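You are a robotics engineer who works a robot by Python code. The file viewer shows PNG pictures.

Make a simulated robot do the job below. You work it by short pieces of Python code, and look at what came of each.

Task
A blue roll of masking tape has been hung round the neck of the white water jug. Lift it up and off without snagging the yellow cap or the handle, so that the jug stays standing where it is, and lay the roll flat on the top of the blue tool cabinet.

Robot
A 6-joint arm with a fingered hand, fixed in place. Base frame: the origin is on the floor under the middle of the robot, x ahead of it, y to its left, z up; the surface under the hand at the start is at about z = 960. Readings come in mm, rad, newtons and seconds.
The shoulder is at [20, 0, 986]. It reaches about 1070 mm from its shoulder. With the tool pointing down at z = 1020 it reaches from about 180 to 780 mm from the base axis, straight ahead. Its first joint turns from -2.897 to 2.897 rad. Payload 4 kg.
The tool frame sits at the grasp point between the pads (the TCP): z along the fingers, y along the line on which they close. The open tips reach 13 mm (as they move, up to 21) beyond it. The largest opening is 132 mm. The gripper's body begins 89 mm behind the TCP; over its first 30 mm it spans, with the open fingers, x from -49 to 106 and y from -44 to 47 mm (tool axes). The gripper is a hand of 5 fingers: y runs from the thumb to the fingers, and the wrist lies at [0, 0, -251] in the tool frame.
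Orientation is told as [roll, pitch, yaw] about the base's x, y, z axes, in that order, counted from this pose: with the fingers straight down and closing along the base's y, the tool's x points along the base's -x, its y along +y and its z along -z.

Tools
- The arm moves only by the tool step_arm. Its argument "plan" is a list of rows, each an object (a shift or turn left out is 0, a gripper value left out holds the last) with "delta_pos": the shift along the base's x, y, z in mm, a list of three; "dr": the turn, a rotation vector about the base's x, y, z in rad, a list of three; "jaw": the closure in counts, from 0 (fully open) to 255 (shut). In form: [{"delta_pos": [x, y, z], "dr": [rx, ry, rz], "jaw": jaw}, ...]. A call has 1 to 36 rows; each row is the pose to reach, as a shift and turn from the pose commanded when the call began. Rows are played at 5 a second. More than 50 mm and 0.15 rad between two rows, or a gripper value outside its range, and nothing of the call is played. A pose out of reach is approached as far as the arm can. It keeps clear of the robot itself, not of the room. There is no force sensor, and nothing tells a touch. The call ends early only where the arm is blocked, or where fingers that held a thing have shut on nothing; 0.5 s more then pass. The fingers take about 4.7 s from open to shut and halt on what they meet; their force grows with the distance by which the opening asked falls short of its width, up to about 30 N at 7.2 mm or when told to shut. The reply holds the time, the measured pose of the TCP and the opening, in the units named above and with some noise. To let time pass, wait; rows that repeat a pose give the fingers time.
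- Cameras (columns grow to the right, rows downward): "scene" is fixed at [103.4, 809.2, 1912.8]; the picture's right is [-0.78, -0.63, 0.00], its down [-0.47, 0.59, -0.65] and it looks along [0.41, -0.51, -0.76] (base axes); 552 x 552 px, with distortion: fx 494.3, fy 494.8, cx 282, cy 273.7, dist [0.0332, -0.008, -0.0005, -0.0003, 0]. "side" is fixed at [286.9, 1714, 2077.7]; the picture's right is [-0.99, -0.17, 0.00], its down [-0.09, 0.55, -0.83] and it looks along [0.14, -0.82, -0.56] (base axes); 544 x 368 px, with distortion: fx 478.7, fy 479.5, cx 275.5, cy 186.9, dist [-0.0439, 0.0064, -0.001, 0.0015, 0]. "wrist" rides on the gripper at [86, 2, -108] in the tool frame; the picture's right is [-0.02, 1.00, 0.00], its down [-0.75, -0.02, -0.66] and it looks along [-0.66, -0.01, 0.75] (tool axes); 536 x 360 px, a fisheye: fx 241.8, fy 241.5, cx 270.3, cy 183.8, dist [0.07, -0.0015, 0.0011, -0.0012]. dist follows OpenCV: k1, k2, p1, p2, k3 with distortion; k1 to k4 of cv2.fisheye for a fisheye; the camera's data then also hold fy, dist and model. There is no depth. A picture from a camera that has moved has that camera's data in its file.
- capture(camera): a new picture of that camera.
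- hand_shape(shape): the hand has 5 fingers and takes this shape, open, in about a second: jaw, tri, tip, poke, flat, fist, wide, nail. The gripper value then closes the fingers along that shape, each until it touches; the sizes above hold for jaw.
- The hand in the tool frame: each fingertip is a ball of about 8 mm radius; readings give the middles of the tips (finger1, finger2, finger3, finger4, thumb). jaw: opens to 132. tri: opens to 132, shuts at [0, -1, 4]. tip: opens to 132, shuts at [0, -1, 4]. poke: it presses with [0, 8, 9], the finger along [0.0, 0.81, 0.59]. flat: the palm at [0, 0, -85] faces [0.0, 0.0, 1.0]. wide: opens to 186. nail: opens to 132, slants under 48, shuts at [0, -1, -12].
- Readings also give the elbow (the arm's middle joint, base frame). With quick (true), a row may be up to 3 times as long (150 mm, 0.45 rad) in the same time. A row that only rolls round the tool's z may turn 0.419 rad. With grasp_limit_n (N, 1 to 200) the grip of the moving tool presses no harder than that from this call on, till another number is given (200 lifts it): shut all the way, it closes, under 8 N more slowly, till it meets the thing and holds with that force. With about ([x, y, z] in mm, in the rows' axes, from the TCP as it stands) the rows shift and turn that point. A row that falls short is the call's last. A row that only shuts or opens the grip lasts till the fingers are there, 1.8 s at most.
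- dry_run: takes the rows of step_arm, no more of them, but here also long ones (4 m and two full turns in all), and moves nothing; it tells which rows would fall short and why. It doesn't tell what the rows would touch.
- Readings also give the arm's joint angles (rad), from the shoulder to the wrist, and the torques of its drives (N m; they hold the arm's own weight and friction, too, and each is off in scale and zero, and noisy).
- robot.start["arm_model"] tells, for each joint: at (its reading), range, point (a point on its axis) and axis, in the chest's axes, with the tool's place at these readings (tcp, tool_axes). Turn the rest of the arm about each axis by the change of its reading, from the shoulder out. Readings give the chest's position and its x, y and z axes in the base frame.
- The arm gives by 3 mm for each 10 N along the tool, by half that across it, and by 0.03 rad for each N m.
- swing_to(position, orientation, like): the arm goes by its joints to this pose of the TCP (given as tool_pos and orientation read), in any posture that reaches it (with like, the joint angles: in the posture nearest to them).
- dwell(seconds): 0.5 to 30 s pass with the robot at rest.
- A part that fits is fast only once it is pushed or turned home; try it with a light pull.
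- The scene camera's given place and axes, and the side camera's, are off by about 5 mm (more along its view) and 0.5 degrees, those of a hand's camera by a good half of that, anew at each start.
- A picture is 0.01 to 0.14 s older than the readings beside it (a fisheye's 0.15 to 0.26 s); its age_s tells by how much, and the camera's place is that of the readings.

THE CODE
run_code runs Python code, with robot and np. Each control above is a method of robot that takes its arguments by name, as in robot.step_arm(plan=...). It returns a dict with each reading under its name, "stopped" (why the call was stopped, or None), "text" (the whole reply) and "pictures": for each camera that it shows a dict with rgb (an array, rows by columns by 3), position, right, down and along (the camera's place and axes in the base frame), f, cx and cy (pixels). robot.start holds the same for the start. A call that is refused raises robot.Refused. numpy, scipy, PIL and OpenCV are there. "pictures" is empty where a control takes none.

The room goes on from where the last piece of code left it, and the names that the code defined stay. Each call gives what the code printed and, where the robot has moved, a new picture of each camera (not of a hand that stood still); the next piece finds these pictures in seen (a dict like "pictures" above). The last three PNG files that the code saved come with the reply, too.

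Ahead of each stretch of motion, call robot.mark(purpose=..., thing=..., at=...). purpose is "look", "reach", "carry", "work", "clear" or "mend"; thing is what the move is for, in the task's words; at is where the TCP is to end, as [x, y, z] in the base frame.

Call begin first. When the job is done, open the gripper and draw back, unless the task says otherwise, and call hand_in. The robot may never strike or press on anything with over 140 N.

Request:
begin()

```text
The code runs in /workdir/runs/start0.
time: 0.0
tool_pos: [353.4, -135.2, 1287.6]
orientation: [0.0, -0.001, 0.0]
width: 132.3
shape: jaw
fingertips: [[35.1, 73.5, 5.0], [11.6, 74.4, 4.5], [-12.0, 74.0, 4.7], [-34.6, 74.6, 4.9], [0.0, -75.3, 2.5]]
joint angles: [0.386, -0.058, 0.0, 1.468, -0.005, 1.733, -1.951]
joint torques: [0.72, -11.53, -0.04, -5.77, 0.1, 0.21, -0.21]
elbow: [32.7, -5.9, 1442.3]
chest position: [-0.8, -0.3, 986.4]
chest axes: [[1.0, -0.0002, 0.0], [0.0002, 1.0, 0.0], [0.0, 0.0, 1.0]]
at 0 s; pictures: scene, wrist, side
```

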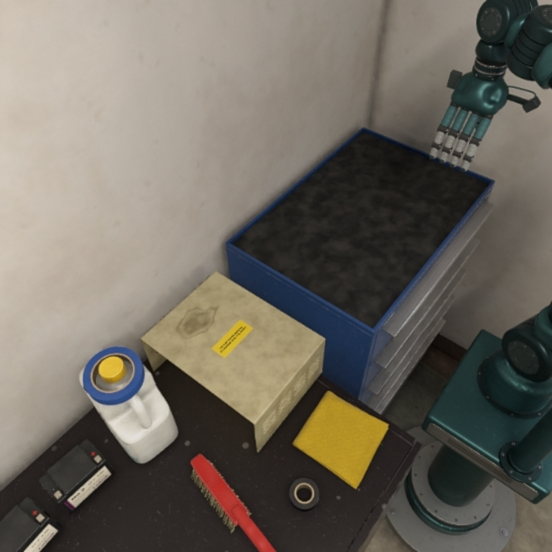

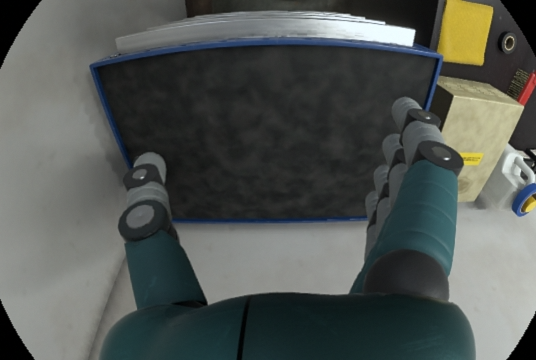

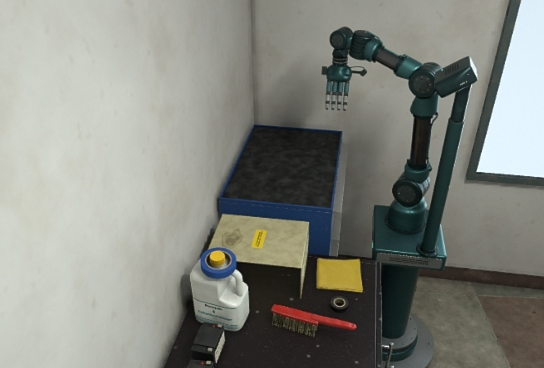

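```python
import cv2
from PIL import Image
S=robot.start
print(S.keys())
print(S['arm_model'])
for k,p in S['pictures'].items():
    print(k,{a:b for a,b in p.items() if a!='rgb'})
def crop(p,box,s,name):
    im=Image.fromarray(np.asarray(p['rgb']).astype(np.uint8)).crop(box)
    im=im.resize((im.width*s,im.height*s),Image.BICUBIC); im.save(name)
P0=S['pictures']
crop(P0['scene'],(60,330,200,480),7,'a.png')
crop(P0['side'],(175,230,275,345),8,'b.png')
crop(P0['wrist'],(456,130,536,240),8,'c.png')
```

```text
dict_keys(['stopped', 'text', 'time', 'tool_pos', 'orientation', 'width', 'shape', 'fingertips', 'joint angles', 'joint torques', 'elbow', 'chest position', 'chest axes', 'pictures', 'arm_model'])
{'at': [0.38624, -0.05829, 0.0, 1.46695, -0.00506, 1.73276, -1.9518], 'range': [[-2.86234, 2.86234], [-1.46608, 2.05949], [0.0, 0.0], [0.03491, 2.56563], [-1.46608, 1.46608], [-2.00713, 2.00713], [-3.00197, 3.00197]], 'point': [[20.0, 0.0, -176.1], [20.0, 0.0, 0.0], [12.6, 3.0, 136.2], [32.8, -5.2, 456.3], [276.5, -104.3, 540.2], [353.5, -135.2, 553.8], [353.5, -135.2, 483.8]], 'axis': [[0.0, 0.0, -1.0], [0.3768, 0.9263, 0.0], [0.0, 0.0, 0.0], [0.3768, 0.9263, 0.0], [0.1496, -0.0608, -0.9869], [0.3722, 0.9282, -0.0008], [0.0, -0.0009, -1.0]], 'slides': [False, False, False, False, False, False, False], 'tcp': [353.5, -135.4, 302.5], 'tool_axes': [[-1.0, 0.0003, 0.0], [0.0003, 1.0, -0.0009], [0.0, -0.0009, -1.0]]}
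scene {'position': array([ 103.4,  809.2, 1912.8]), 'right': array([-0.7801, -0.6257,  0.    ]), 'down': array([-0.4749,  0.5921, -0.6511]), 'along': array([ 0.4074, -0.5079, -0.759 ]), 'f': 494.3, 'cx': 282.0, 'cy': 273.7, 'fy': 494.8, 'dist': array([ 0.0332, -0.008 , -0.0005, -0.0003,  0.    ]), 'model': 'radial', 'age_s': 0.027}
wrist {'position': array([ 268.5, -133. , 1396.4]), 'right': array([ 2.110e-02,  9.998e-01, -9.000e-04]), 'down': array([ 0.7528, -0.0154,  0.6581]), 'along': array([ 0.658 , -0.0146, -0.7529]), 'f': 241.8, 'cx': 270.3, 'cy': 183.8, 'fy': 241.5, 'dist': array([ 0.07  , -0.0015,  0.0011, -0.0012]), 'model': 'fisheye', 'age_s': 0.243}
side {'position': array([ 286.9, 1714. , 2077.7]), 'right': array([-0.9854, -0.1702,  0.    ]), 'down': array([-0.0945,  0.5472, -0.8317]), 'along': array([ 0.1415, -0.8195, -0.5553]), 'f': 478.7, 'cx': 275.5, 'cy': 186.9, 'fy': 479.5, 'dist': array([-0.0439,  0.0064, -0.001 ,  0.0015,  0.    ]), 'model': 'radial', 'age_s': 0.03}
at 0 s; pictures: a.png, b.png, c.png
```

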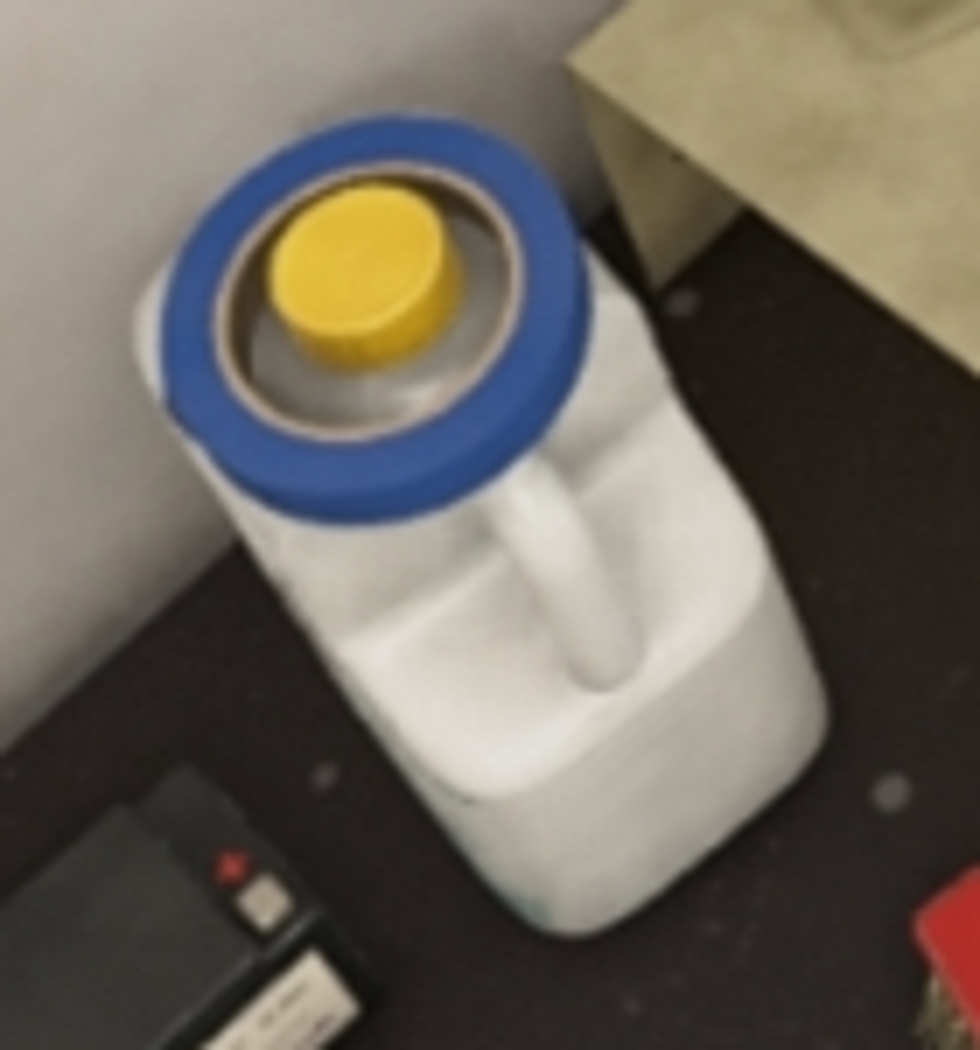

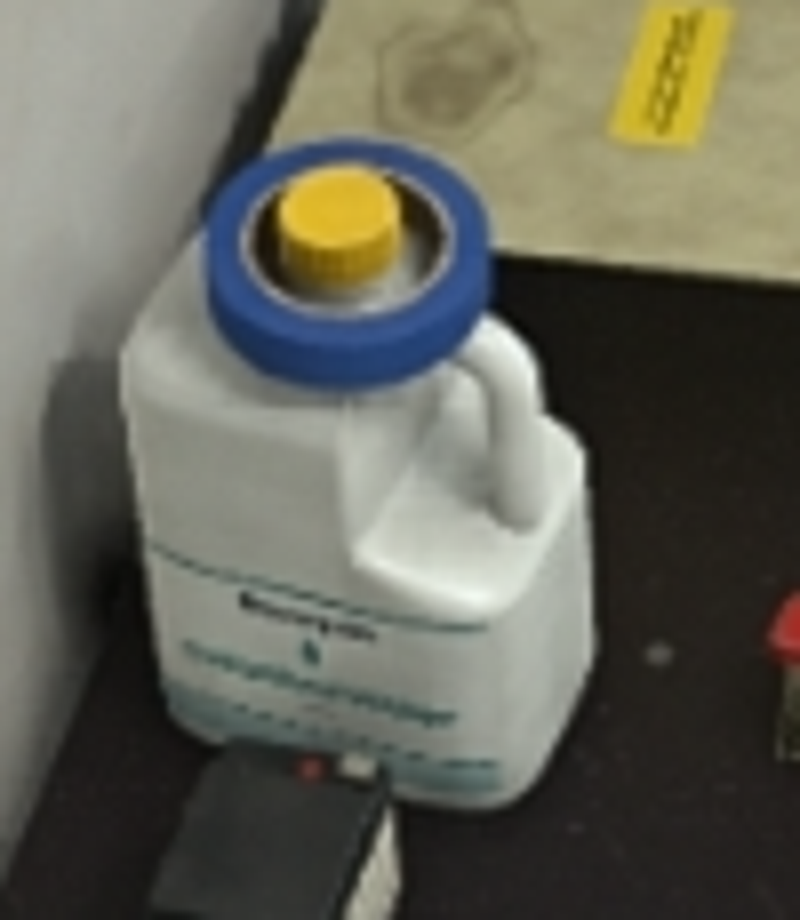

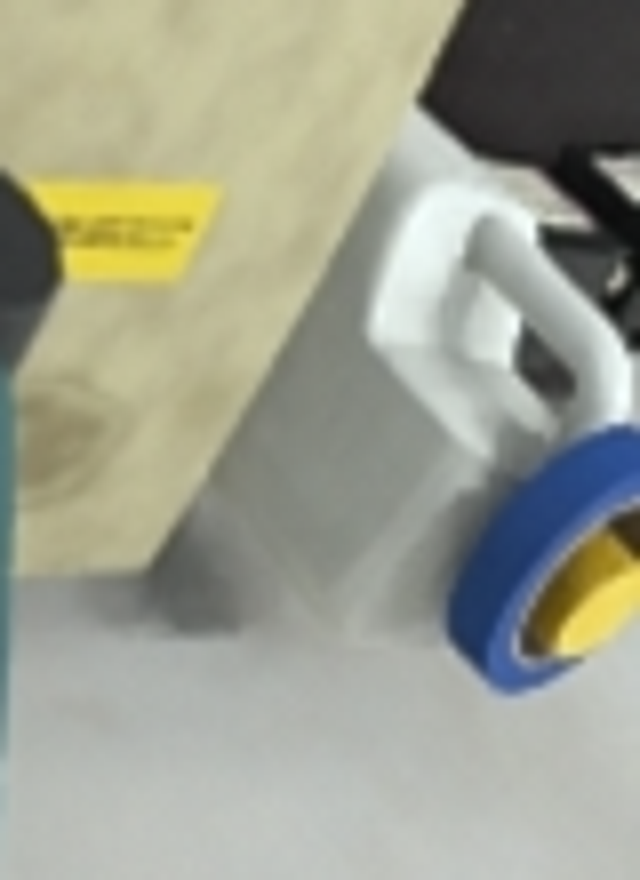

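```python
from scipy.optimize import least_squares
from scipy.spatial.transform import Rotation as Rot
def Kof(p): return np.array([[p['f'],0,p['cx']],[0,p['fy'],p['cy']],[0,0,1.]])
def Rof(p): return np.array([p['right'],p['down'],p['along']])
def ray(p,uv):
    uv=np.array(uv,float).reshape(-1,1,2)
    if p['model']=='fisheye': n=cv2.fisheye.undistortPoints(uv,Kof(p),np.array(p['dist']))
    else: n=cv2.undistortPoints(uv,Kof(p),np.array(p['dist']))
    n=n.reshape(-1,2); d=np.c_[n,np.ones(len(n))]@Rof(p)
    return d/np.linalg.norm(d,axis=1,keepdims=True)
def proj(p,X):
    X=np.array(X,float).reshape(-1,3); c=(X-p['position'])@Rof(p).T
    if p['model']=='fisheye':
        r=np.hypot(c[:,0],c[:,1]); th=np.arctan2(r,c[:,2]); k=p['dist']
        td=th*(1+k[0]*th**2+k[1]*th**4+k[2]*th**6+k[3]*th**8)
        return np.c_[p['f']*td*c[:,0]/r+p['cx'],p['fy']*td*c[:,1]/r+p['cy']]
    return cv2.projectPoints(c,np.zeros(3),np.zeros(3),Kof(p),np.array(p['dist']))[0].reshape(-1,2)
def tri(obs):
    A=np.zeros((3,3));b=np.zeros(3)
    for p,uv in obs:
        d=ray(p,uv)[0];M=np.eye(3)-np.outer(d,d);A+=M;b+=M@p['position']
    X=np.linalg.solve(A,b)
    return X.round(1),[ (proj(p,X)[0]-uv).round(1) for p,uv in obs]
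def onz(p,uv,z):
    d=ray(p,uv);return p['position']+d*((z-p['position'][2])/d[:,2:3])
sc,sd,wr=P0['scene'],P0['side'],P0['wrist']
def un(box,s,xy): return (box[0]+xy[0]/s-0.5, box[1]+xy[1]/s-0.5)
print('cap',tri([(sc,un((60,330),7,(358,258))),(sd,un((175,230),8,(339,209)))]))
print('cap3',tri([(sc,un((60,330),7,(358,258))),(sd,un((175,230),8,(339,209))),(wr,un((456,130),8,(604,608)))]))
crop(sc,(210,110,510,350),4,'a.png')
crop(sd,(200,110,360,230),7,'b.png')
crop(wr,(0,0,536,360),2,'c.png')
```

```text
cap (array([ 661.7,  636.8, 1070.9]), [array([0.8, 1.6]), array([-0.8, -0.7])])
cap3 (array([ 659.5,  637.8, 1071.1]), [array([1. , 2.5]), array([-0.2, -0.5]), array([-0.4,  1.1])])
at 0 s; pictures: a.png, b.png, c.png
```

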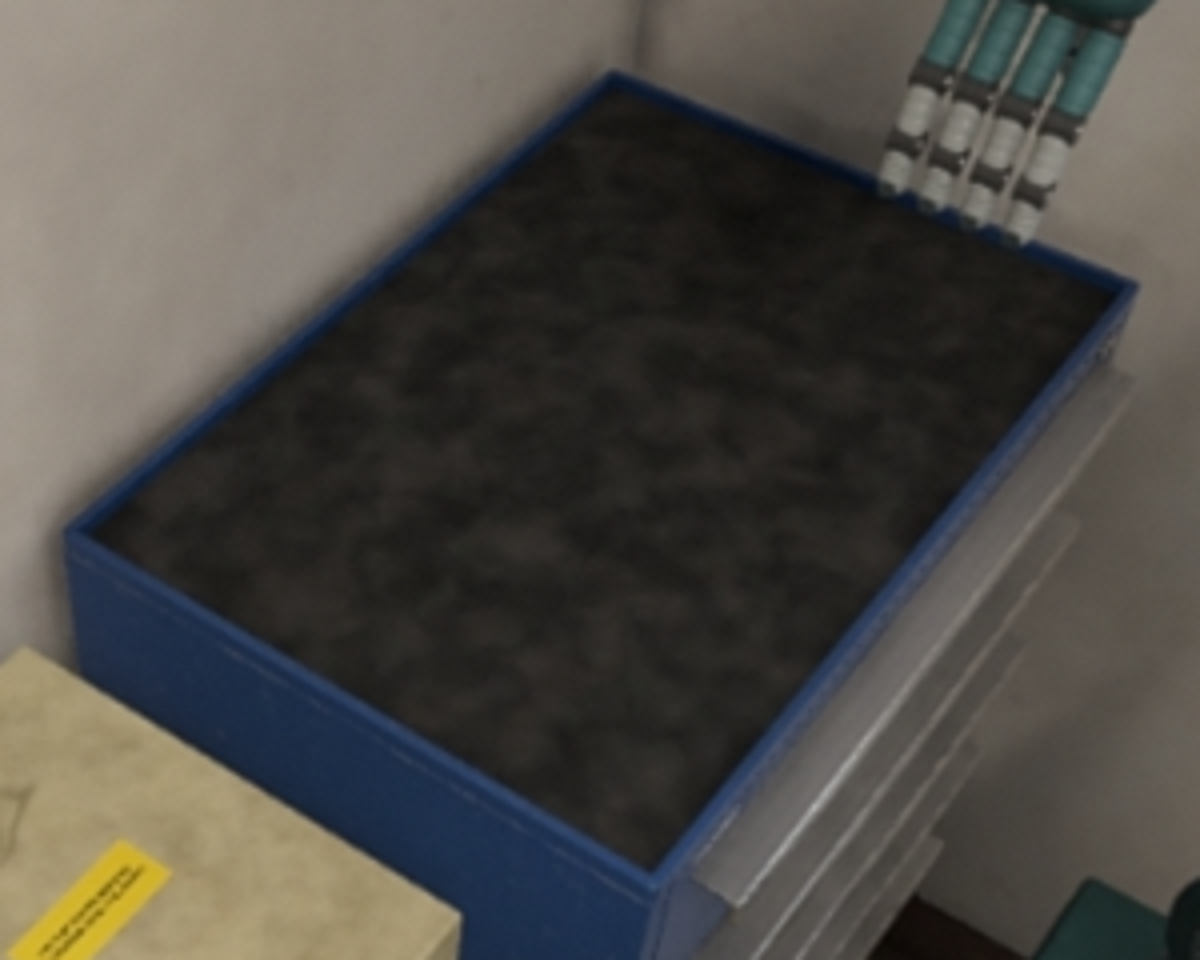

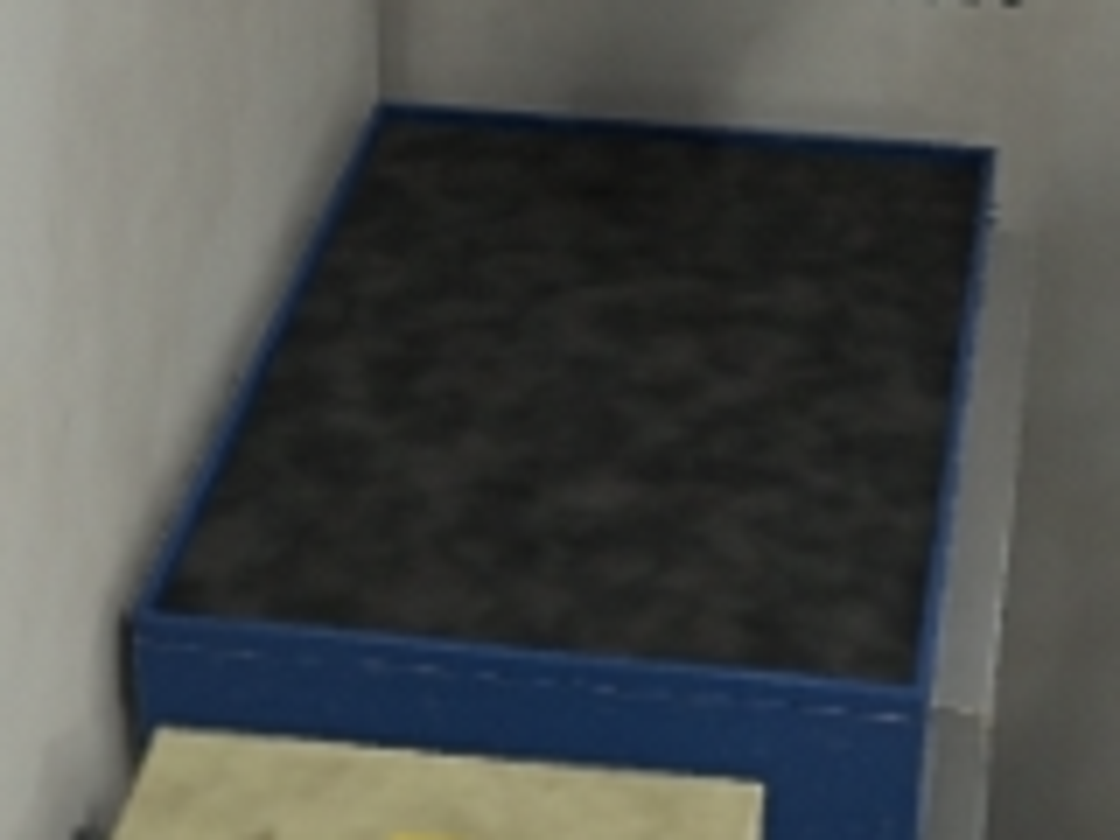

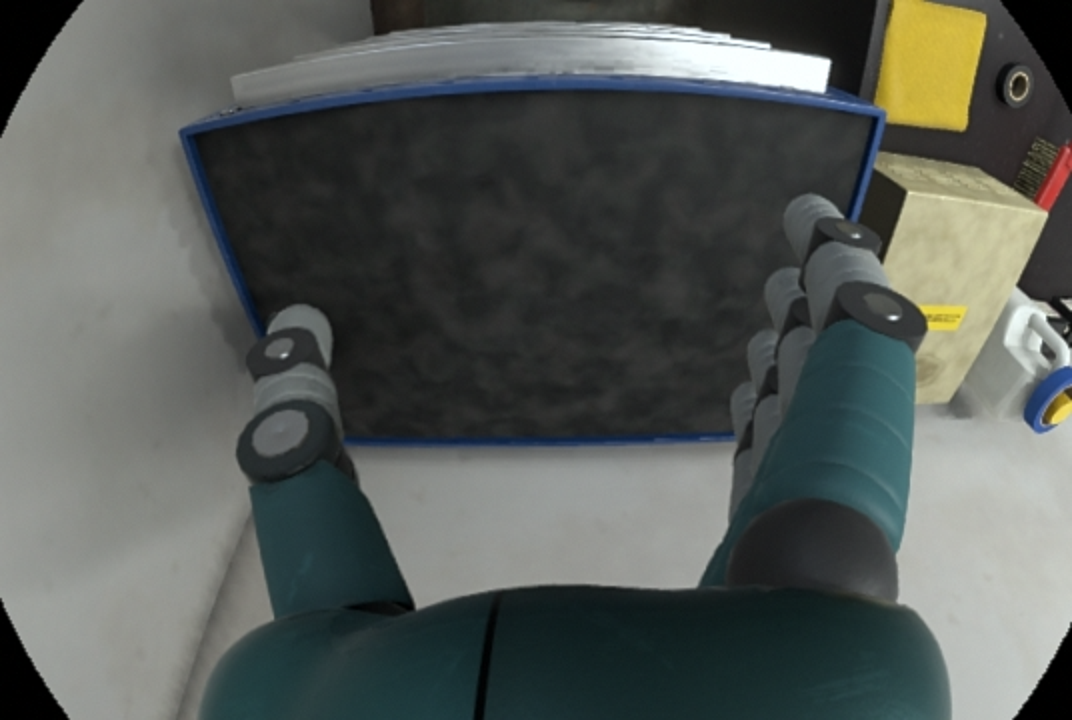

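```python
A=lambda xy:un((210,110),4,xy);B=lambda xy:un((200,110),7,xy);C=lambda xy:un((0,0),2,xy)
print(tri([(sc,A((612,70))),(sd,B((378,101)))]))
print(tri([(sc,A((1139,284))),(sd,B((997,148))),(wr,C((179,131)))]))
print(tri([(sc,A((655,888))),(sd,B((928,697))),(wr,C((886,112)))]))
print(tri([(sc,A((65,530))),(sd,B((136,612)))]))
# the housing
print('housing',tri([(sc,A((24,646))),(sd,B((155,729)))]),tri([(sc,A((461,912))),(sd,B((763,785))),(wr,C((906,191)))]))
crop(sc,(76,340,152,412),14,'a.png')
crop(sd,(194,240,244,286),20,'b.png')
crop(wr,(496,172,536,222),20,'c.png')
```

```text
(array([ 780.9, -458.9,  988.4]), [array([0.5, 2.5]), array([-0.8, -1.4])])
(array([ 331.2, -477.6,  979.3]), [array([2.3, 3.4]), array([-1.1, -1.3]), array([0.7, 2. ])])
(array([330.5, 187.9, 969.7]), [array([1.9, 3.2]), array([-1.2, -1.1]), array([-0.3,  1.1])])
(array([784.1, 193.8, 977.2]), [array([0.7, 1.8]), array([-0.8, -1. ])])
housing (array([753.9, 268.4, 951.2]), [array([0.6, 1.5]), array([-0.7, -0.8])]) (array([413.7, 258.5, 950.1]), [array([1.8, 3. ]), array([-1., -1.]), array([-0.3,  1.2])])
at 0 s; pictures: a.png, b.png, c.png
```

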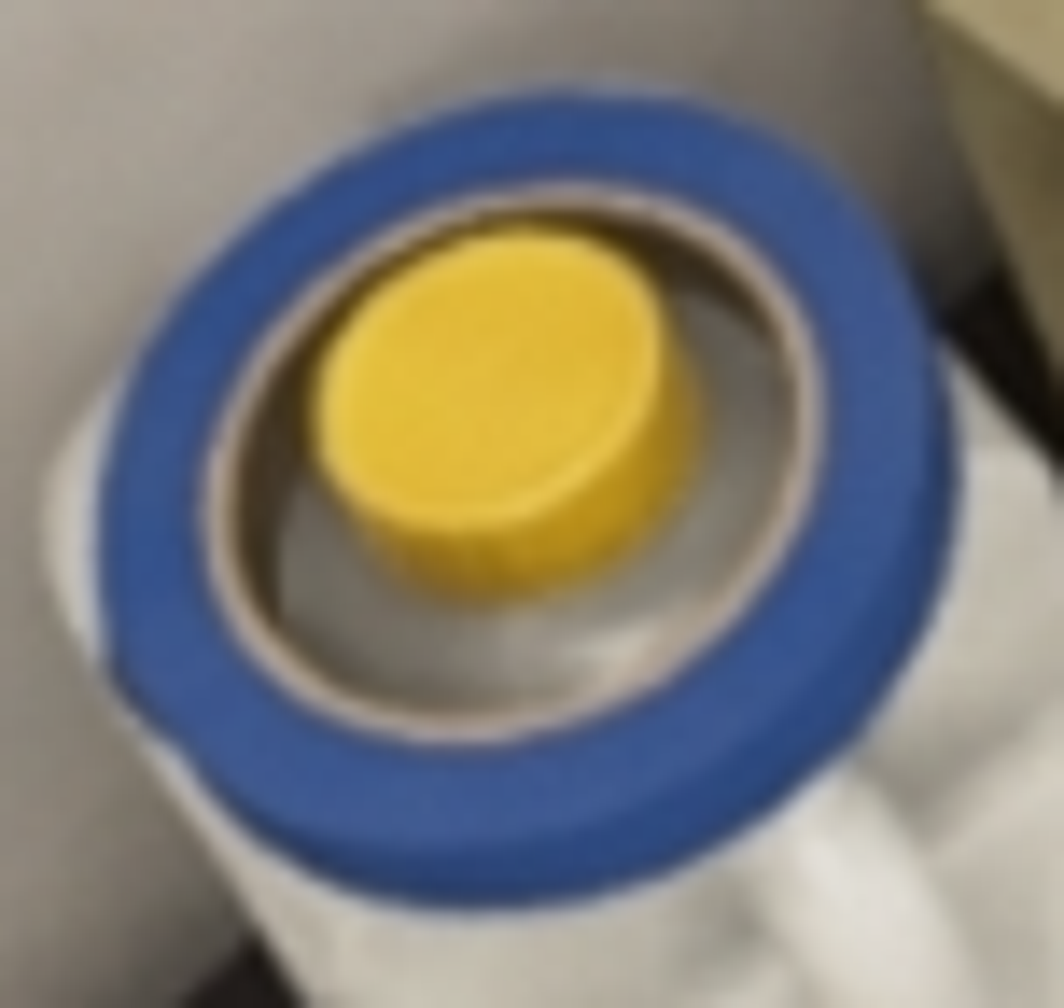

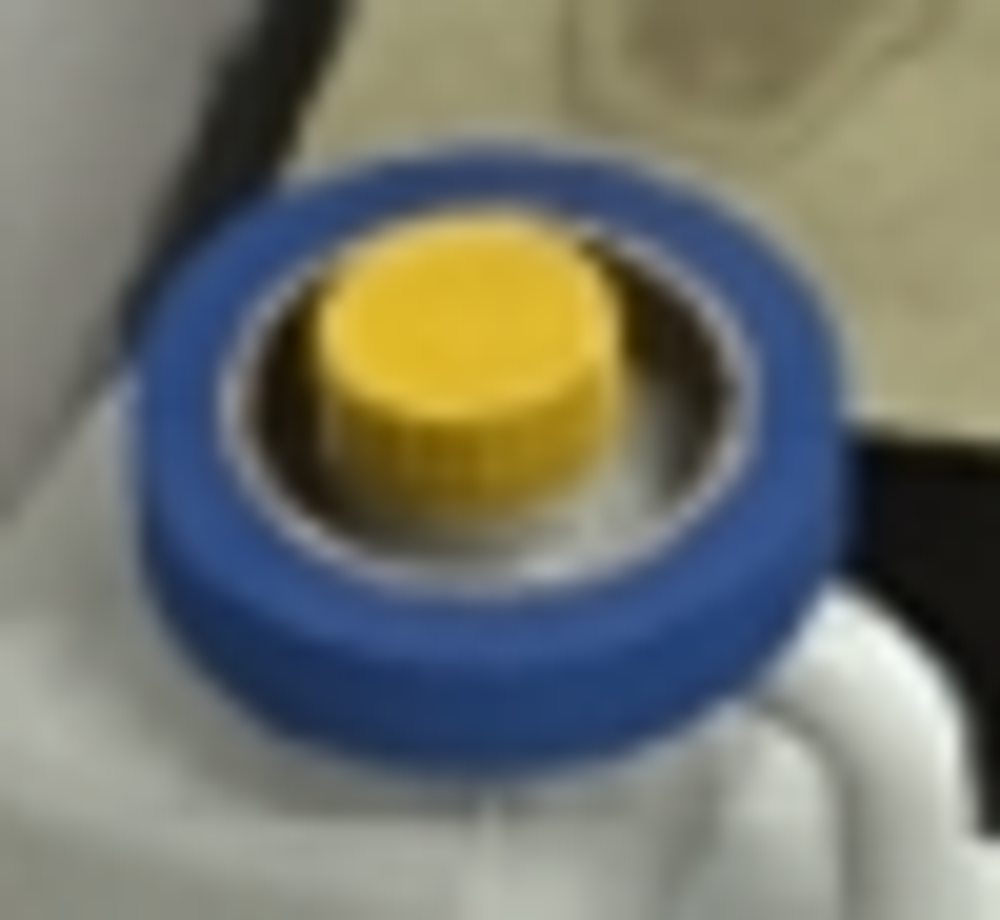

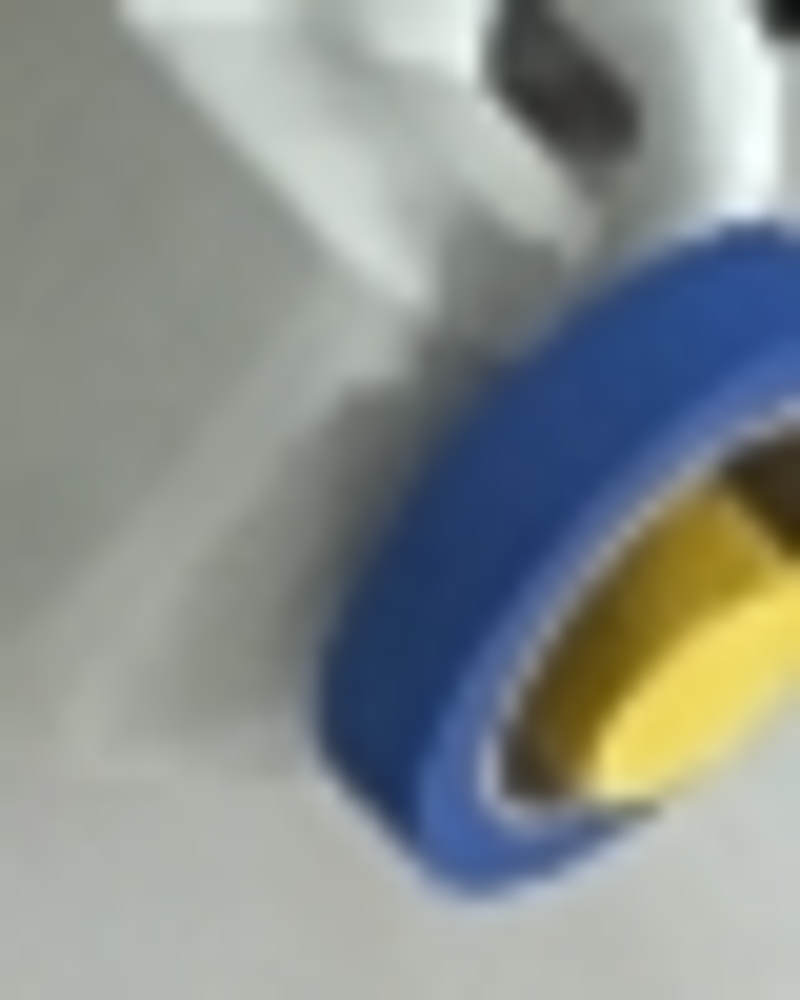

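```python
R0=np.diag([-1.,1,-1])
def Rtool(o): return Rot.from_euler('xyz',o).as_matrix()@R0
def tips(r): return np.array(r['tool_pos'])+np.array(r['fingertips'])@Rtool(r['orientation']).T
def cropm(p,box,s,name,pts=(),curves=()):
    im=Image.fromarray(np.asarray(p['rgb']).astype(np.uint8)).crop(box)
    im=np.array(im.resize((im.width*s,im.height*s),Image.BICUBIC))
    f=lambda uv:((np.array(uv)+0.5-box[:2])*s)
    for uv in pts: cv2.circle(im,tuple(f(uv).round().astype(int).tolist()),3,(255,0,0),-1)
    for c in curves: cv2.polylines(im,[f(c).round().astype(np.int32)],False,(255,0,0),1)
    Image.fromarray(im).save(name)
cropm(sc,(420,110,490,180),14,'a.png',proj(sc,tips(S)))
cropm(sd,(315,75,360,120),20,'b.png',proj(sd,tips(S)))
cropm(wr,(100,80,460,240),3,'c.png',proj(wr,tips(S)))
print(tips(S))
```

```text
[[ 318.30501755  -61.7        1282.56490251]
 [ 341.8045058   -60.8        1283.08840225]
 [ 365.404694    -61.2        1282.91200235]
 [ 388.0048827   -60.6        1282.73460244]
 [ 353.4025     -210.5        1285.10000125]]
at 0 s; pictures: a.png, b.png, c.png
```

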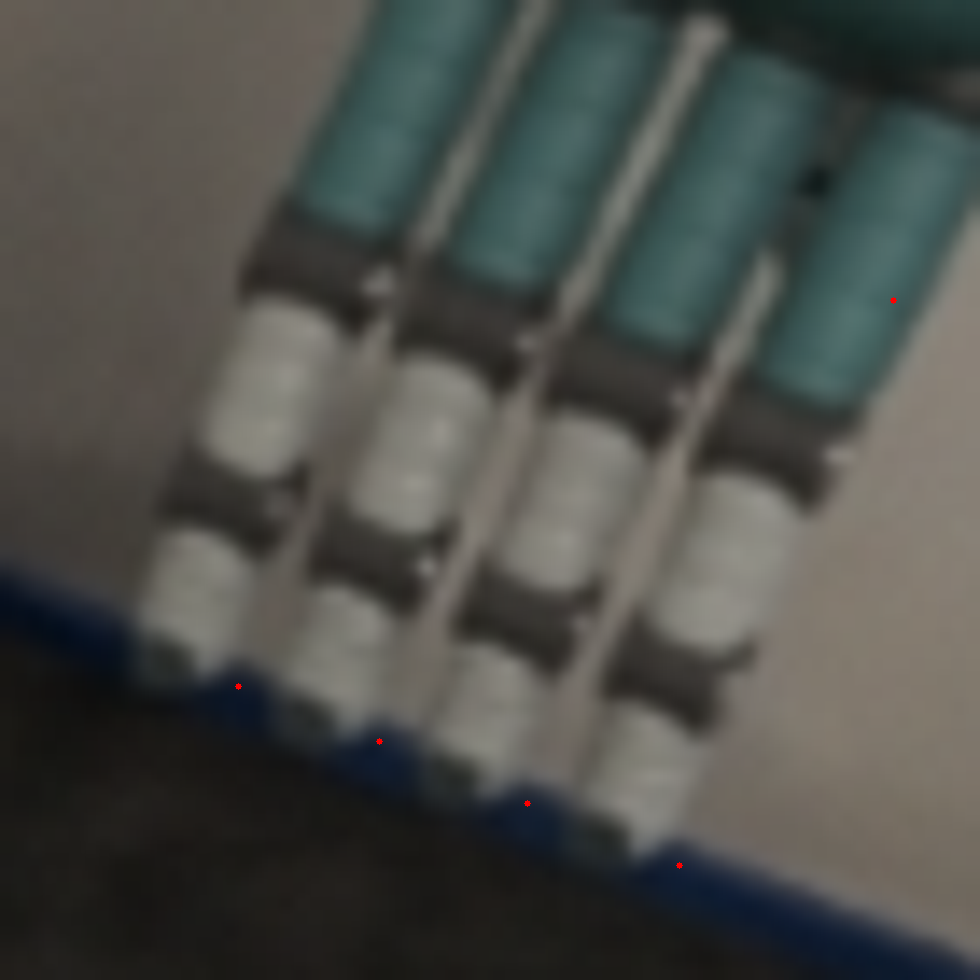

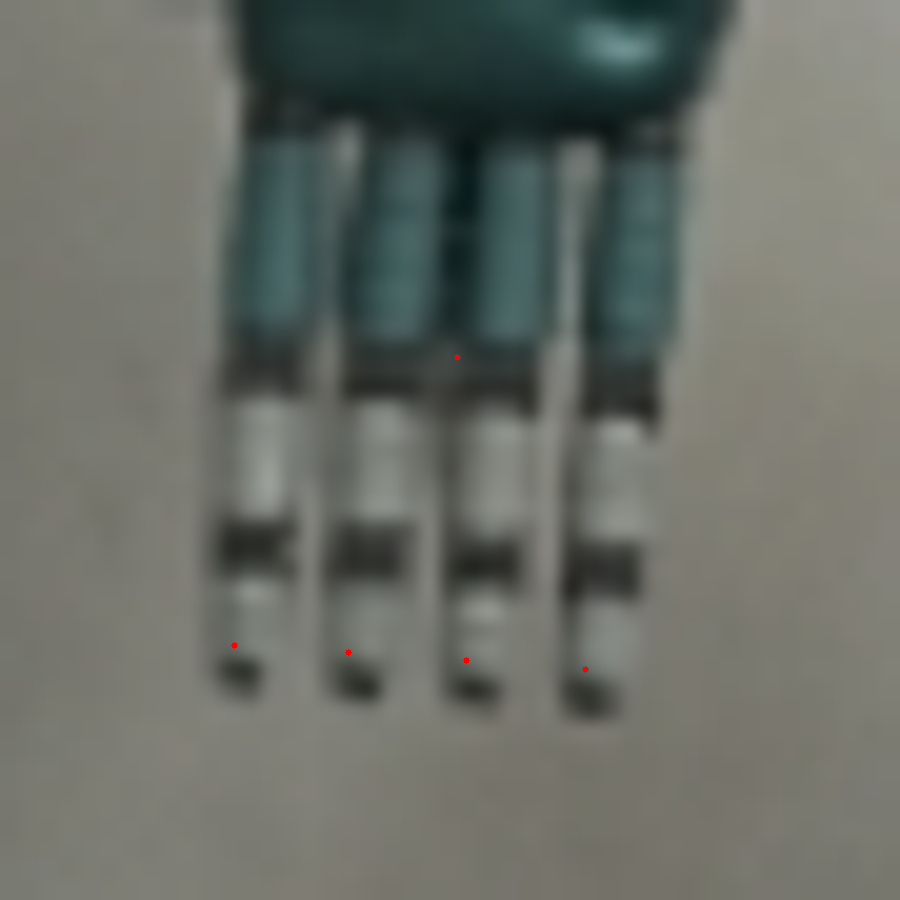

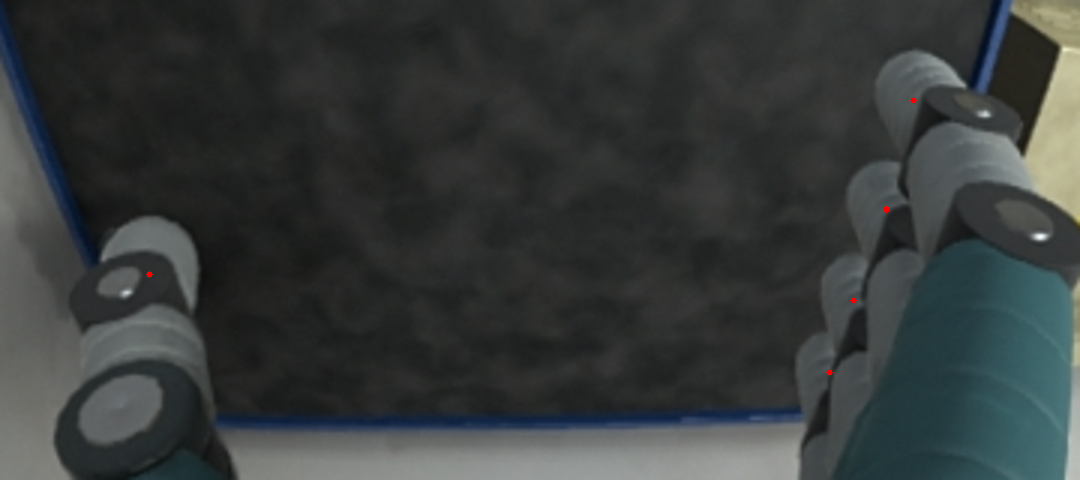

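```python
def adj(p,x):
    # x: rotvec (camera axes), shift (camera axes)
    q=dict(p);R=Rof(p);R2=Rot.from_rotvec(x[:3]).as_matrix()@R
    q['right'],q['down'],q['along']=R2;q['position']=np.array(p['position'])+x[3:6]@R
    return q
T0=tips(S)
known=[]
for i,xy in zip([3,2,1,0],[(180,630),(320,688),(468,748),(622,808)]): known.append(('scene',sc,T0[i],un((420,110),14,xy),1.0))
for i,xy in zip([3,2,1,0],[(245,647),(360,655),(477,662),(596,672)]): known.append(('side',sd,T0[i],un((315,75),20,xy),0.8))
for i,xy in zip([0,1,2,3,4],[(917,92),(886,200),(856,290),(828,365),(150,263)]): known.append(('wrist',wr,T0[i],un((100,80),3,xy),1.5))
cabobs=[[('scene',sc,A((612,70))),('side',sd,B((378,101)))],
 [('scene',sc,A((1139,284))),('side',sd,B((997,148))),('wrist',wr,C((179,131)))],
 [('scene',sc,A((655,888))),('side',sd,B((928,697))),('wrist',wr,C((886,112)))],
 [('scene',sc,A((65,530))),('side',sd,B((136,612)))]]
a14=lambda xy:un((76,340),14,xy);b20=lambda xy:un((194,240),20,xy);c20=lambda xy:un((496,172),20,xy)
free=[[('scene',sc,a14((490,380))),('side',sd,b20((470,322))),('wrist',wr,c20((715,690)))],
 [('scene',sc,A((24,646))),('side',sd,B((155,729)))],
 [('scene',sc,A((461,912))),('side',sd,B((763,785))),('wrist',wr,C((906,191)))]]
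circ=[('scene',sc,'core',[a14(x) for x in [(570,195),(700,225),(785,320),(810,420),(770,550),(660,660),(470,728),(330,700),(240,600),(220,500),(260,370),(400,245)]]),
('scene',sc,'top',[a14(x) for x in [(580,88),(750,120),(870,220),(400,135),(250,232),(140,360),(100,520),(470,848),(650,795),(800,680)]]),
('scene',sc,'bot',[a14(x) for x in [(960,470),(930,620),(840,755),(680,865),(490,912),(320,875),(210,795)]]),
('side',sd,'core',[b20(x) for x in [(232,410),(270,305),(260,495),(360,565),(490,585),(620,555),(715,480),(748,390),(710,295),(630,240)]]),
('side',sd,'top',[b20(x) for x in [(490,145),(650,168),(780,255),(840,380),(300,185),(180,275),(135,400),(490,660)]]),
('side',sd,'bot',[b20(x) for x in [(490,778),(320,745),(190,640),(660,738),(790,635)]]),
('wrist',wr,'core',[c20(x) for x in [(780,415),(680,480),(580,590),(510,700),(490,770),(530,818)]]),
('wrist',wr,'bot',[c20(x) for x in [(740,222),(640,262),(520,365),(410,490),(340,610),(318,700)]]),
('wrist',wr,'top',[c20(x) for x in [(480,895),(580,860),(420,810)]])]
def circle(c,n,r,N=240):
    n=n/np.linalg.norm(n);u=np.cross([0,1,0],n);u/=np.linalg.norm(u);v=np.cross(n,u)
    t=np.linspace(0,2*np.pi,N+1)[:,None];return c+r*(np.cos(t)*u+np.sin(t)*v)
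def dcurve(cv,pts):
    pts=np.array(pts);a=cv[:-1];d=cv[1:]-a;out=[]
    for q in pts:
        t=np.clip(((q-a)*d).sum(1)/(d*d).sum(1),0,1);e=q-a-t[:,None]*d;i=np.argmin((e*e).sum(1))
        out.append((d[i,0]*e[i,1]-d[i,1]*e[i,0])/np.linalg.norm(d[i]))
    return np.array(out)
def rollc(r,kind):
    c=r[:3];n=np.array([r[3],r[4],1.]);n/=np.linalg.norm(n)
    if kind=='core':return circle(c+n*r[7]/2,n,r[6])
    if kind=='top':return circle(c+n*r[7]/2,n,r[5])
    return circle(c-n*r[7]/2,n,r[5])
IDX={'scene':0,'side':6,'wrist':12}
def cabc(c):
    u=np.array([np.cos(c[3]),np.sin(c[3]),0]);v=np.array([-u[1],u[0],0])
    return [c[:3]+a*u*c[4]/2+b*v*c[5]/2 for a,b in [(1,-1),(-1,-1),(-1,1),(1,1)]]
def res(x):
    cam=lambda n,p:adj(p,x[IDX[n]:IDX[n]+6]);o=[]
    for n,k in (('scene',1),('side',1),('wrist',.55)):
        o+=list(x[IDX[n]:IDX[n]+6]/(k*np.array([.006,.006,.006,3.5,3.5,6])))
    for n,p,X,uv,s in known:o+=list((proj(cam(n,p),X)[0]-uv)/s)
    for X,ob in zip(cabc(x[18:24]),cabobs):
        for n,p,uv in ob:o+=list((proj(cam(n,p),X)[0]-uv)/.6)
    for n,p,k,pts in circ:o+=list(dcurve(proj(cam(n,p),rollc(x[24:32],k)),pts)/.5)
    for i,ob in enumerate(free):
        for n,p,uv in ob:o+=list((proj(cam(n,p),x[32+3*i:35+3*i])[0]-uv)/.6)
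    return np.array(o)
def solve():
    x0=np.r_[np.zeros(18),557,-140,975,0,455,660,658,637,1045,0,0,55,39,24,np.concatenate([tri([(p,uv) for n,p,uv in ob])[0] for ob in free])]
    s=least_squares(res,x0,x_scale='jac');sg=np.sqrt(np.diag(np.linalg.inv(s.jac.T@s.jac)))
    np.set_printoptions(suppress=True,precision=3,linewidth=150)
    print('cost',s.cost,len(s.fun));print(s.x[:18].reshape(3,6));print('cab',s.x[18:24],sg[18:24]);print('roll',s.x[24:32],sg[24:32]);print(s.x[32:].reshape(-1,3))
    return s.x
X=solve()
cam=lambda n,p:adj(p,X[IDX[n]:IDX[n]+6])
scA,sdA,wrA=cam('scene',sc),cam('side',sd),cam('wrist',wr)
a7=lambda xy:un((60,330),7,xy);b8=lambda xy:un((175,230),8,xy);c8=lambda xy:un((456,130),8,xy)
print('handle foot',tri([(scA,a7((605,662))),(sdA,b8((517,512))),(wrA,c8((487,240)))]))
print('handle bend',tri([(scA,a7((540,520))),(sdA,b8((512,368))),(wrA,c8((605,365)))]))
print('step corner',tri([(scA,a7((342,650))),(sdA,b8((358,558)))]))
print('table spot',tri([(scA,a7((891,793))),(sdA,b8((658,654)))]))
```

```text
cost 10.190481661091102 147
[[ 0.005 -0.002 -0.008  2.461  1.03  -3.808]
 [-0.001  0.001  0.001  0.241  0.595  2.023]
 [-0.001  0.001  0.    -0.306  1.859  0.048]]
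cab [ 557.383 -149.635  969.122    0.     456.015  676.243] [1.408 1.83  1.763 0.003 1.93  2.687]
roll [ 657.677  639.61  1045.194   -0.083    0.057   55.558   39.56    25.106] [1.924 2.394 2.014 0.012 0.013 0.345 0.302 0.812]
[[ 659.193  638.085 1071.518]
 [ 753.577  264.652  945.139]
 [ 412.588  259.226  948.967]]
handle foot (array([591.5, 649.7, 927.2]), [array([-0.4, -0.4]), array([0.2, 0.1]), array([ 0. , -0.2])])
handle bend (array([ 593.3,  646.6, 1006.3]), [array([1. , 1.3]), array([-0.6, -0.4]), array([0. , 0.3])])
step corner (array([645.6, 697.1, 941.2]), [array([0.2, 0.4]), array([-0.2, -0.2])])
table spot (array([546.5, 601.5, 798.7]), [array([0., 0.]), array([-0.,  0.])])
at 0 s; pictures: none, as the robot has not moved
```

```python
from scipy.spatial.transform import Slerp
def Rg(az,t,roll=0):
    return (Rot.from_euler('z',az,degrees=True)*Rot.from_euler('x',roll,degrees=True)*Rot.from_euler('y',-t,degrees=True))
cur_p=np.array(S['tool_pos']);cur_R=Rot.from_euler('xyz',S['orientation'])
AM=S['arm_model']
def fk(q):
    R=np.eye(3);t=np.zeros(3);pts=[]
    for i in range(7):
        a=np.array(AM['axis'][i]);p=np.array(AM['point'][i]);pts.append(R@p+t+[0,0,986])
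        if i==2:continue
        Ri=Rot.from_rotvec(a*(q[i]-AM['at'][i])).as_matrix()
        t=t+R@(p-Ri@p);R=R@Ri
    return R@np.array(AM['tcp'])+t+[0,0,986],R@np.array(AM['tool_axes']).T,np.array(pts)
def ik(p,R,q0=None):
    q0=np.array(AM['at'] if q0 is None else q0);Rt=R.as_matrix()@R0;ix=[0,1,3,4,5,6]
    def f(x):
        q=np.zeros(7);q[ix]=x;P,M,_=fk(q);return np.r_[P-p,300*Rot.from_matrix(M@Rt.T).as_rotvec()]
    rg=np.array(AM['range'])[ix];s=least_squares(f,np.clip(q0[ix],rg[:,0]+1e-3,rg[:,1]-1e-3),bounds=(rg[:,0],rg[:,1]))
    q=np.zeros(7);q[ix]=s.x;return q,np.abs(s.fun).max()
for z in (1050,1080,1110):
  for t in (28,32,35,38,42):
    print(z,t,ik(np.array([656,638,z]),Rg(45,t)))
r=robot.dry_run(plan=[{'delta_pos':list(np.array([656,638,1050])-cur_p),'dr':list((Rg(45,35)*cur_R.inv()).as_rotvec())}]);print(r['text'])
r=robot.dry_run(plan=[{'delta_pos':list(np.array([656,638,1050])-cur_p),'dr':list((Rg(45,38)*cur_R.inv()).as_rotvec())}]);print(r['text'])
r=robot.dry_run(plan=[{'delta_pos':list(np.array([656,638,1105])-cur_p),'dr':list((Rg(45,40)*cur_R.inv()).as_rotvec())}]);print(r['text'])
```

```text
1050 28 (array([-0.788,  1.133,  0.   ,  0.201,  0.003,  1.29 , -1.572]), np.float64(6.898710527433764))
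1050 32 (array([-0.788,  1.136,  0.   ,  0.201,  0.004,  1.246, -1.572]), np.float64(0.06565610132088295))
1050 35 (array([-0.788,  0.984,  0.   ,  0.556,  0.002,  0.992, -1.571]), np.float64(4.547473508864641e-13))
1050 38 (array([-0.788,  0.924,  0.   ,  0.703,  0.002,  0.852, -1.571]), np.float64(2.2737367544323206e-13))
1050 42 (array([-0.788,  0.869,  0.   ,  0.847,  0.002,  0.692, -1.57 ]), np.float64(2.4101609596982598e-11))
1080 28 (array([-0.787,  1.1  ,  0.   ,  0.201,  0.003,  1.305, -1.572]), np.float64(10.990550843988785))
1080 32 (array([-0.788,  1.103,  0.   ,  0.201,  0.003,  1.262, -1.572]), np.float64(4.25551482691651))
1080 35 (array([-0.788,  1.042,  0.   ,  0.344,  0.003,  1.145, -1.572]), np.float64(3.410605131648481e-13))
1080 38 (array([-0.788,  0.94 ,  0.   ,  0.585,  0.002,  0.953, -1.571]), np.float64(2.2737367544323206e-13))
1080 42 (array([-0.788,  0.87 ,  0.   ,  0.761,  0.002,  0.777, -1.571]), np.float64(1.147945198308968e-13))
1110 28 (array([-0.787,  1.068,  0.   ,  0.201,  0.002,  1.319, -1.572]), np.float64(15.304312081076773))
1110 32 (array([-0.788,  1.07 ,  0.   ,  0.201,  0.003,  1.275, -1.572]), np.float64(8.672816437586562))
1110 35 (array([-0.788,  1.072,  0.   ,  0.201,  0.004,  1.242, -1.572]), np.float64(3.688328851345318))
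1110 38 (array([-0.788,  0.994,  0.   ,  0.383,  0.003,  1.101, -1.572]), np.float64(4.547473508864641e-13))
1110 42 (array([-0.788,  0.884,  0.   ,  0.649,  0.002,  0.875, -1.571]), np.float64(3.410605131648481e-13))
would fall short: row 1 (row 1: joint 4, 6 at its end (1 is at the shoulder); short by 733.0 mm and 0.838 rad; another posture of the arm reaches the last pose)
fingertips at the last pose, as now bent (base frame): [[586.0, 672.0, 1026.0], [599.0, 685.0, 1039.0], [613.0, 699.0, 1053.0], [626.0, 712.0, 1066.0], [711.0, 585.0, 1048.0]]
would fall short: row 1 (row 1: joint 4, 6 at its end (1 is at the shoulder); short by 738.0 mm and 0.873 rad; another posture of the arm reaches the last pose)
fingertips at the last pose, as now bent (base frame): [[586.0, 673.0, 1025.0], [599.0, 686.0, 1039.0], [613.0, 699.0, 1054.0], [625.0, 712.0, 1068.0], [711.0, 585.0, 1048.0]]
would fall short: row 1 (row 1: joint 4, 6 at its end (1 is at the shoulder); short by 713.0 mm and 0.873 rad; another posture of the arm reaches the last pose)
fingertips at the last pose, as now bent (base frame): [[587.0, 673.0, 1079.0], [600.0, 686.0, 1094.0], [613.0, 699.0, 1109.0], [625.0, 711.0, 1124.0], [711.0, 585.0, 1103.0]]
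at 0 s; pictures: scene, wrist, side
```

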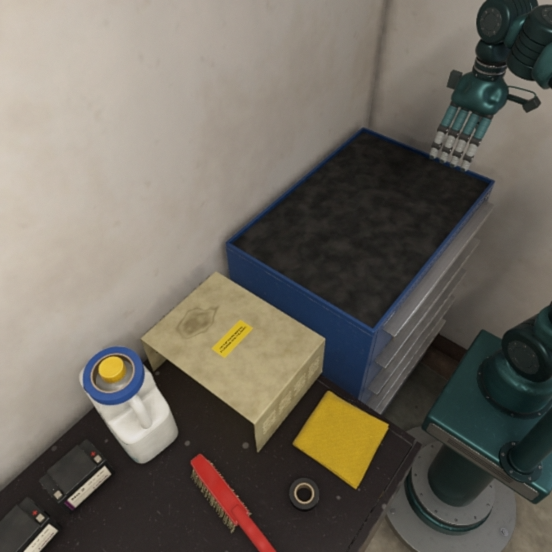

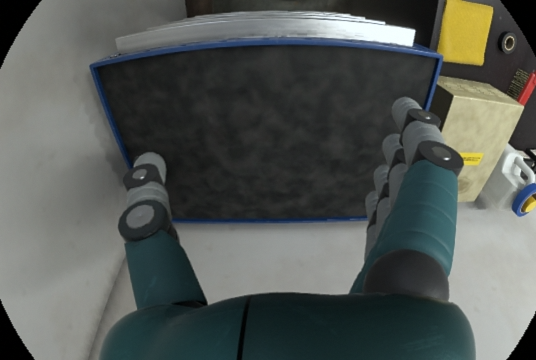

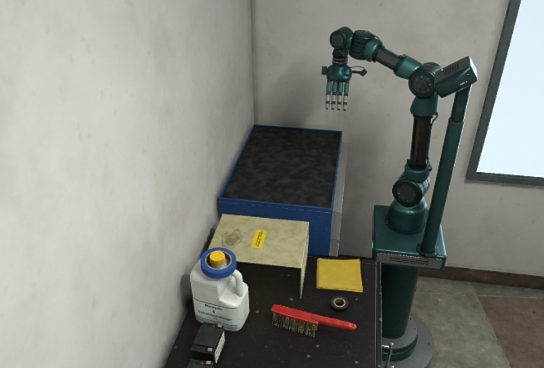

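```python
def rows(poses,jaw=None):
    out=[]
    for i,(p,R) in enumerate(poses):
        d={'delta_pos':[float(v) for v in (np.array(p)-cur_p)],'dr':[float(v) for v in (R*cur_R.inv()).as_rotvec()]}
        if jaw is not None:d['jaw']=int(jaw[i] if np.ndim(jaw) else jaw)
        out.append(d)
    return out
def ease(n):
    s=np.arange(1,n+1)/n;return 0.25*s+0.75*(1-np.cos(np.pi*s))/2
def jpath(q0,p1,R1,n):
    q1,e=ik(p1,R1,q0);assert e<.1
    out=[]
    for s in ease(n):
        P,M,_=fk(np.array(q0)+(q1-q0)*s);out.append((P,Rot.from_matrix(M@R0)))
    out[-1]=(np.array(p1,float),R1);return out
def steps(poses):
    ps=[cur_p]+[p for p,_ in poses];Rs=[cur_R]+[R for _,R in poses]
    return max(np.linalg.norm(b-a) for a,b in zip(ps,ps[1:])),max((b*a.inv()).magnitude() for a,b in zip(Rs,Rs[1:]))
Rpre=Rg(45,35,-4);zt=Rpre.apply([0,0,-1]);ppre=np.array([656,638,1050.])-110*zt
print(ppre,Rpre.apply([0,1,0]))
path=jpath(np.array(S['joint angles']),ppre,Rpre,28)
print(steps(path));print(np.array([p for p,_ in path]).round())
print(robot.dry_run(plan=rows(path))['text'])
print(robot.dry_run(plan=rows(path+[(ppre+zt*d,Rpre) for d in (40,80,110)]+[(np.array([656,638,1080.]),Rg(45,37,-4)),(np.array([656,638,1110.]),Rg(45,39,-4))]))['text'])
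```

```text
[ 606.942  597.831 1139.887] [-0.705  0.705 -0.07 ]
(np.float64(46.408803133957385), 0.05222487300754682)
[[ 361. -133. 1287.]
 [ 371. -129. 1286.]
 [ 385. -124. 1285.]
 [ 401. -117. 1284.]
 [ 420. -108. 1281.]
 [ 441.  -96. 1279.]
 [ 464.  -81. 1276.]
 [ 489.  -62. 1272.]
 [ 514.  -40. 1268.]
 [ 539.  -13. 1263.]
 [ 563.   17. 1257.]
 [ 587.   50. 1251.]
 [ 608.   88. 1244.]
 [ 626.  128. 1236.]
 [ 641.  171. 1228.]
 [ 652.  215. 1220.]
 [ 660.  260. 1211.]
 [ 664.  305. 1203.]
 [ 665.  348. 1194.]
 [ 663.  390. 1185.]
 [ 658.  430. 1177.]
 [ 651.  466. 1170.]
 [ 643.  499. 1163.]
 [ 634.  527. 1156.]
 [ 626.  552. 1151.]
 [ 618.  572. 1146.]
 [ 612.  587. 1142.]
 [ 607.  598. 1140.]]
every row is in reach
fingertips at the last pose, as now bent (base frame): [[538.0, 630.0, 1111.0], [550.0, 644.0, 1124.0], [564.0, 659.0, 1138.0], [576.0, 673.0, 1151.0], [662.0, 545.0, 1143.0]]
every row is in reach
fingertips at the last pose, as now bent (base frame): [[588.0, 672.0, 1079.0], [600.0, 685.0, 1094.0], [613.0, 699.0, 1109.0], [625.0, 712.0, 1123.0], [711.0, 585.0, 1113.0]]
at 0 s; pictures: scene, wrist, side
```

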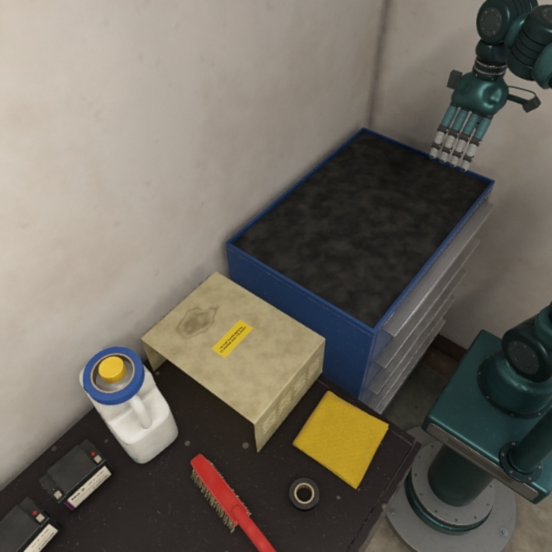

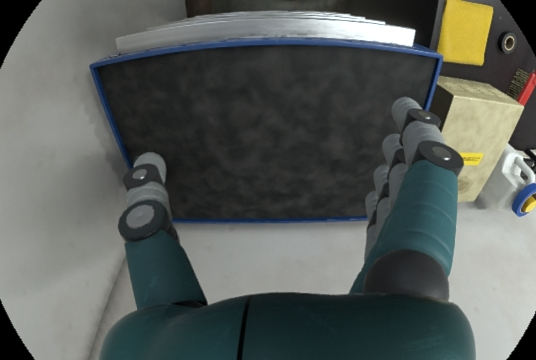

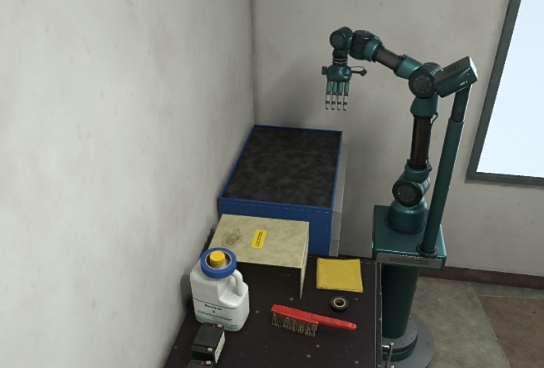

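```python
def go(poses,jaw=None,**k):
    global cur_p,cur_R,last
    last=robot.step_arm(plan=rows(poses,jaw),**k)
    cur_p,cur_R=np.array(poses[-1][0],float),poses[-1][1]
    print(last['text']);print('cmd',cur_p,cur_R.as_euler('xyz'),'stopped',last['stopped']);return last
robot.mark(purpose='reach',thing='blue roll of masking tape',at=[float(v) for v in ppre])
h=robot.hand_shape(shape='tri');print(h['text'])
r1=go(path,0)
```

```text
time: 0.9
tool_pos: [353.5, -135.1, 1287.6]
orientation: [0.0, -0.001, 0.0]
width: 132.4
shape: tri
fingertips: [[34.5, 100.5, -9.8], [11.6, 74.4, 4.5], [-12.0, 74.0, 4.7], [-35.6, 99.4, -10.5], [0.0, -75.3, 2.5]]
joint angles: [0.386, -0.058, 0.0, 1.466, -0.005, 1.733, -1.953]
joint torques: [0.69, -11.57, -0.17, -5.66, 0.09, 0.21, -0.19]
elbow: [32.7, -5.9, 1442.3]
chest position: [-0.8, -0.3, 986.4]
chest axes: [[1.0, 0.0, 0.0], [0.0, 1.0, 0.0], [0.0, 0.0, 1.0]]
time: 7.0
tool_pos: [607.2, 598.3, 1139.7]
orientation: [-0.084, -0.609, 0.831]
width: 132.4
shape: tri
fingertips: [[35.2, 103.4, -12.3], [11.6, 74.4, 4.5], [-12.0, 74.0, 4.7], [-35.5, 102.1, -12.1], [0.0, -75.3, 2.5]]
joint angles: [-0.841, 0.752, 0.0, 0.777, 0.169, 0.997, -1.703]
joint torques: [0.97, -38.74, -0.24, -6.41, 0.0, -1.09, -0.11]
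elbow: [248.2, 254.5, 1290.2]
joints allow a turn about the tool's z of: [4.712, -1.222]
chest position: [-0.8, -0.3, 986.4]
chest axes: [[1.0, 0.0, 0.0], [0.0, 1.0, 0.0], [0.0, 0.0, 1.0]]
cmd [ 606.942  597.831 1139.887] [-0.085 -0.609  0.834] stopped None
at 7 s; pictures: scene, wrist, side
```

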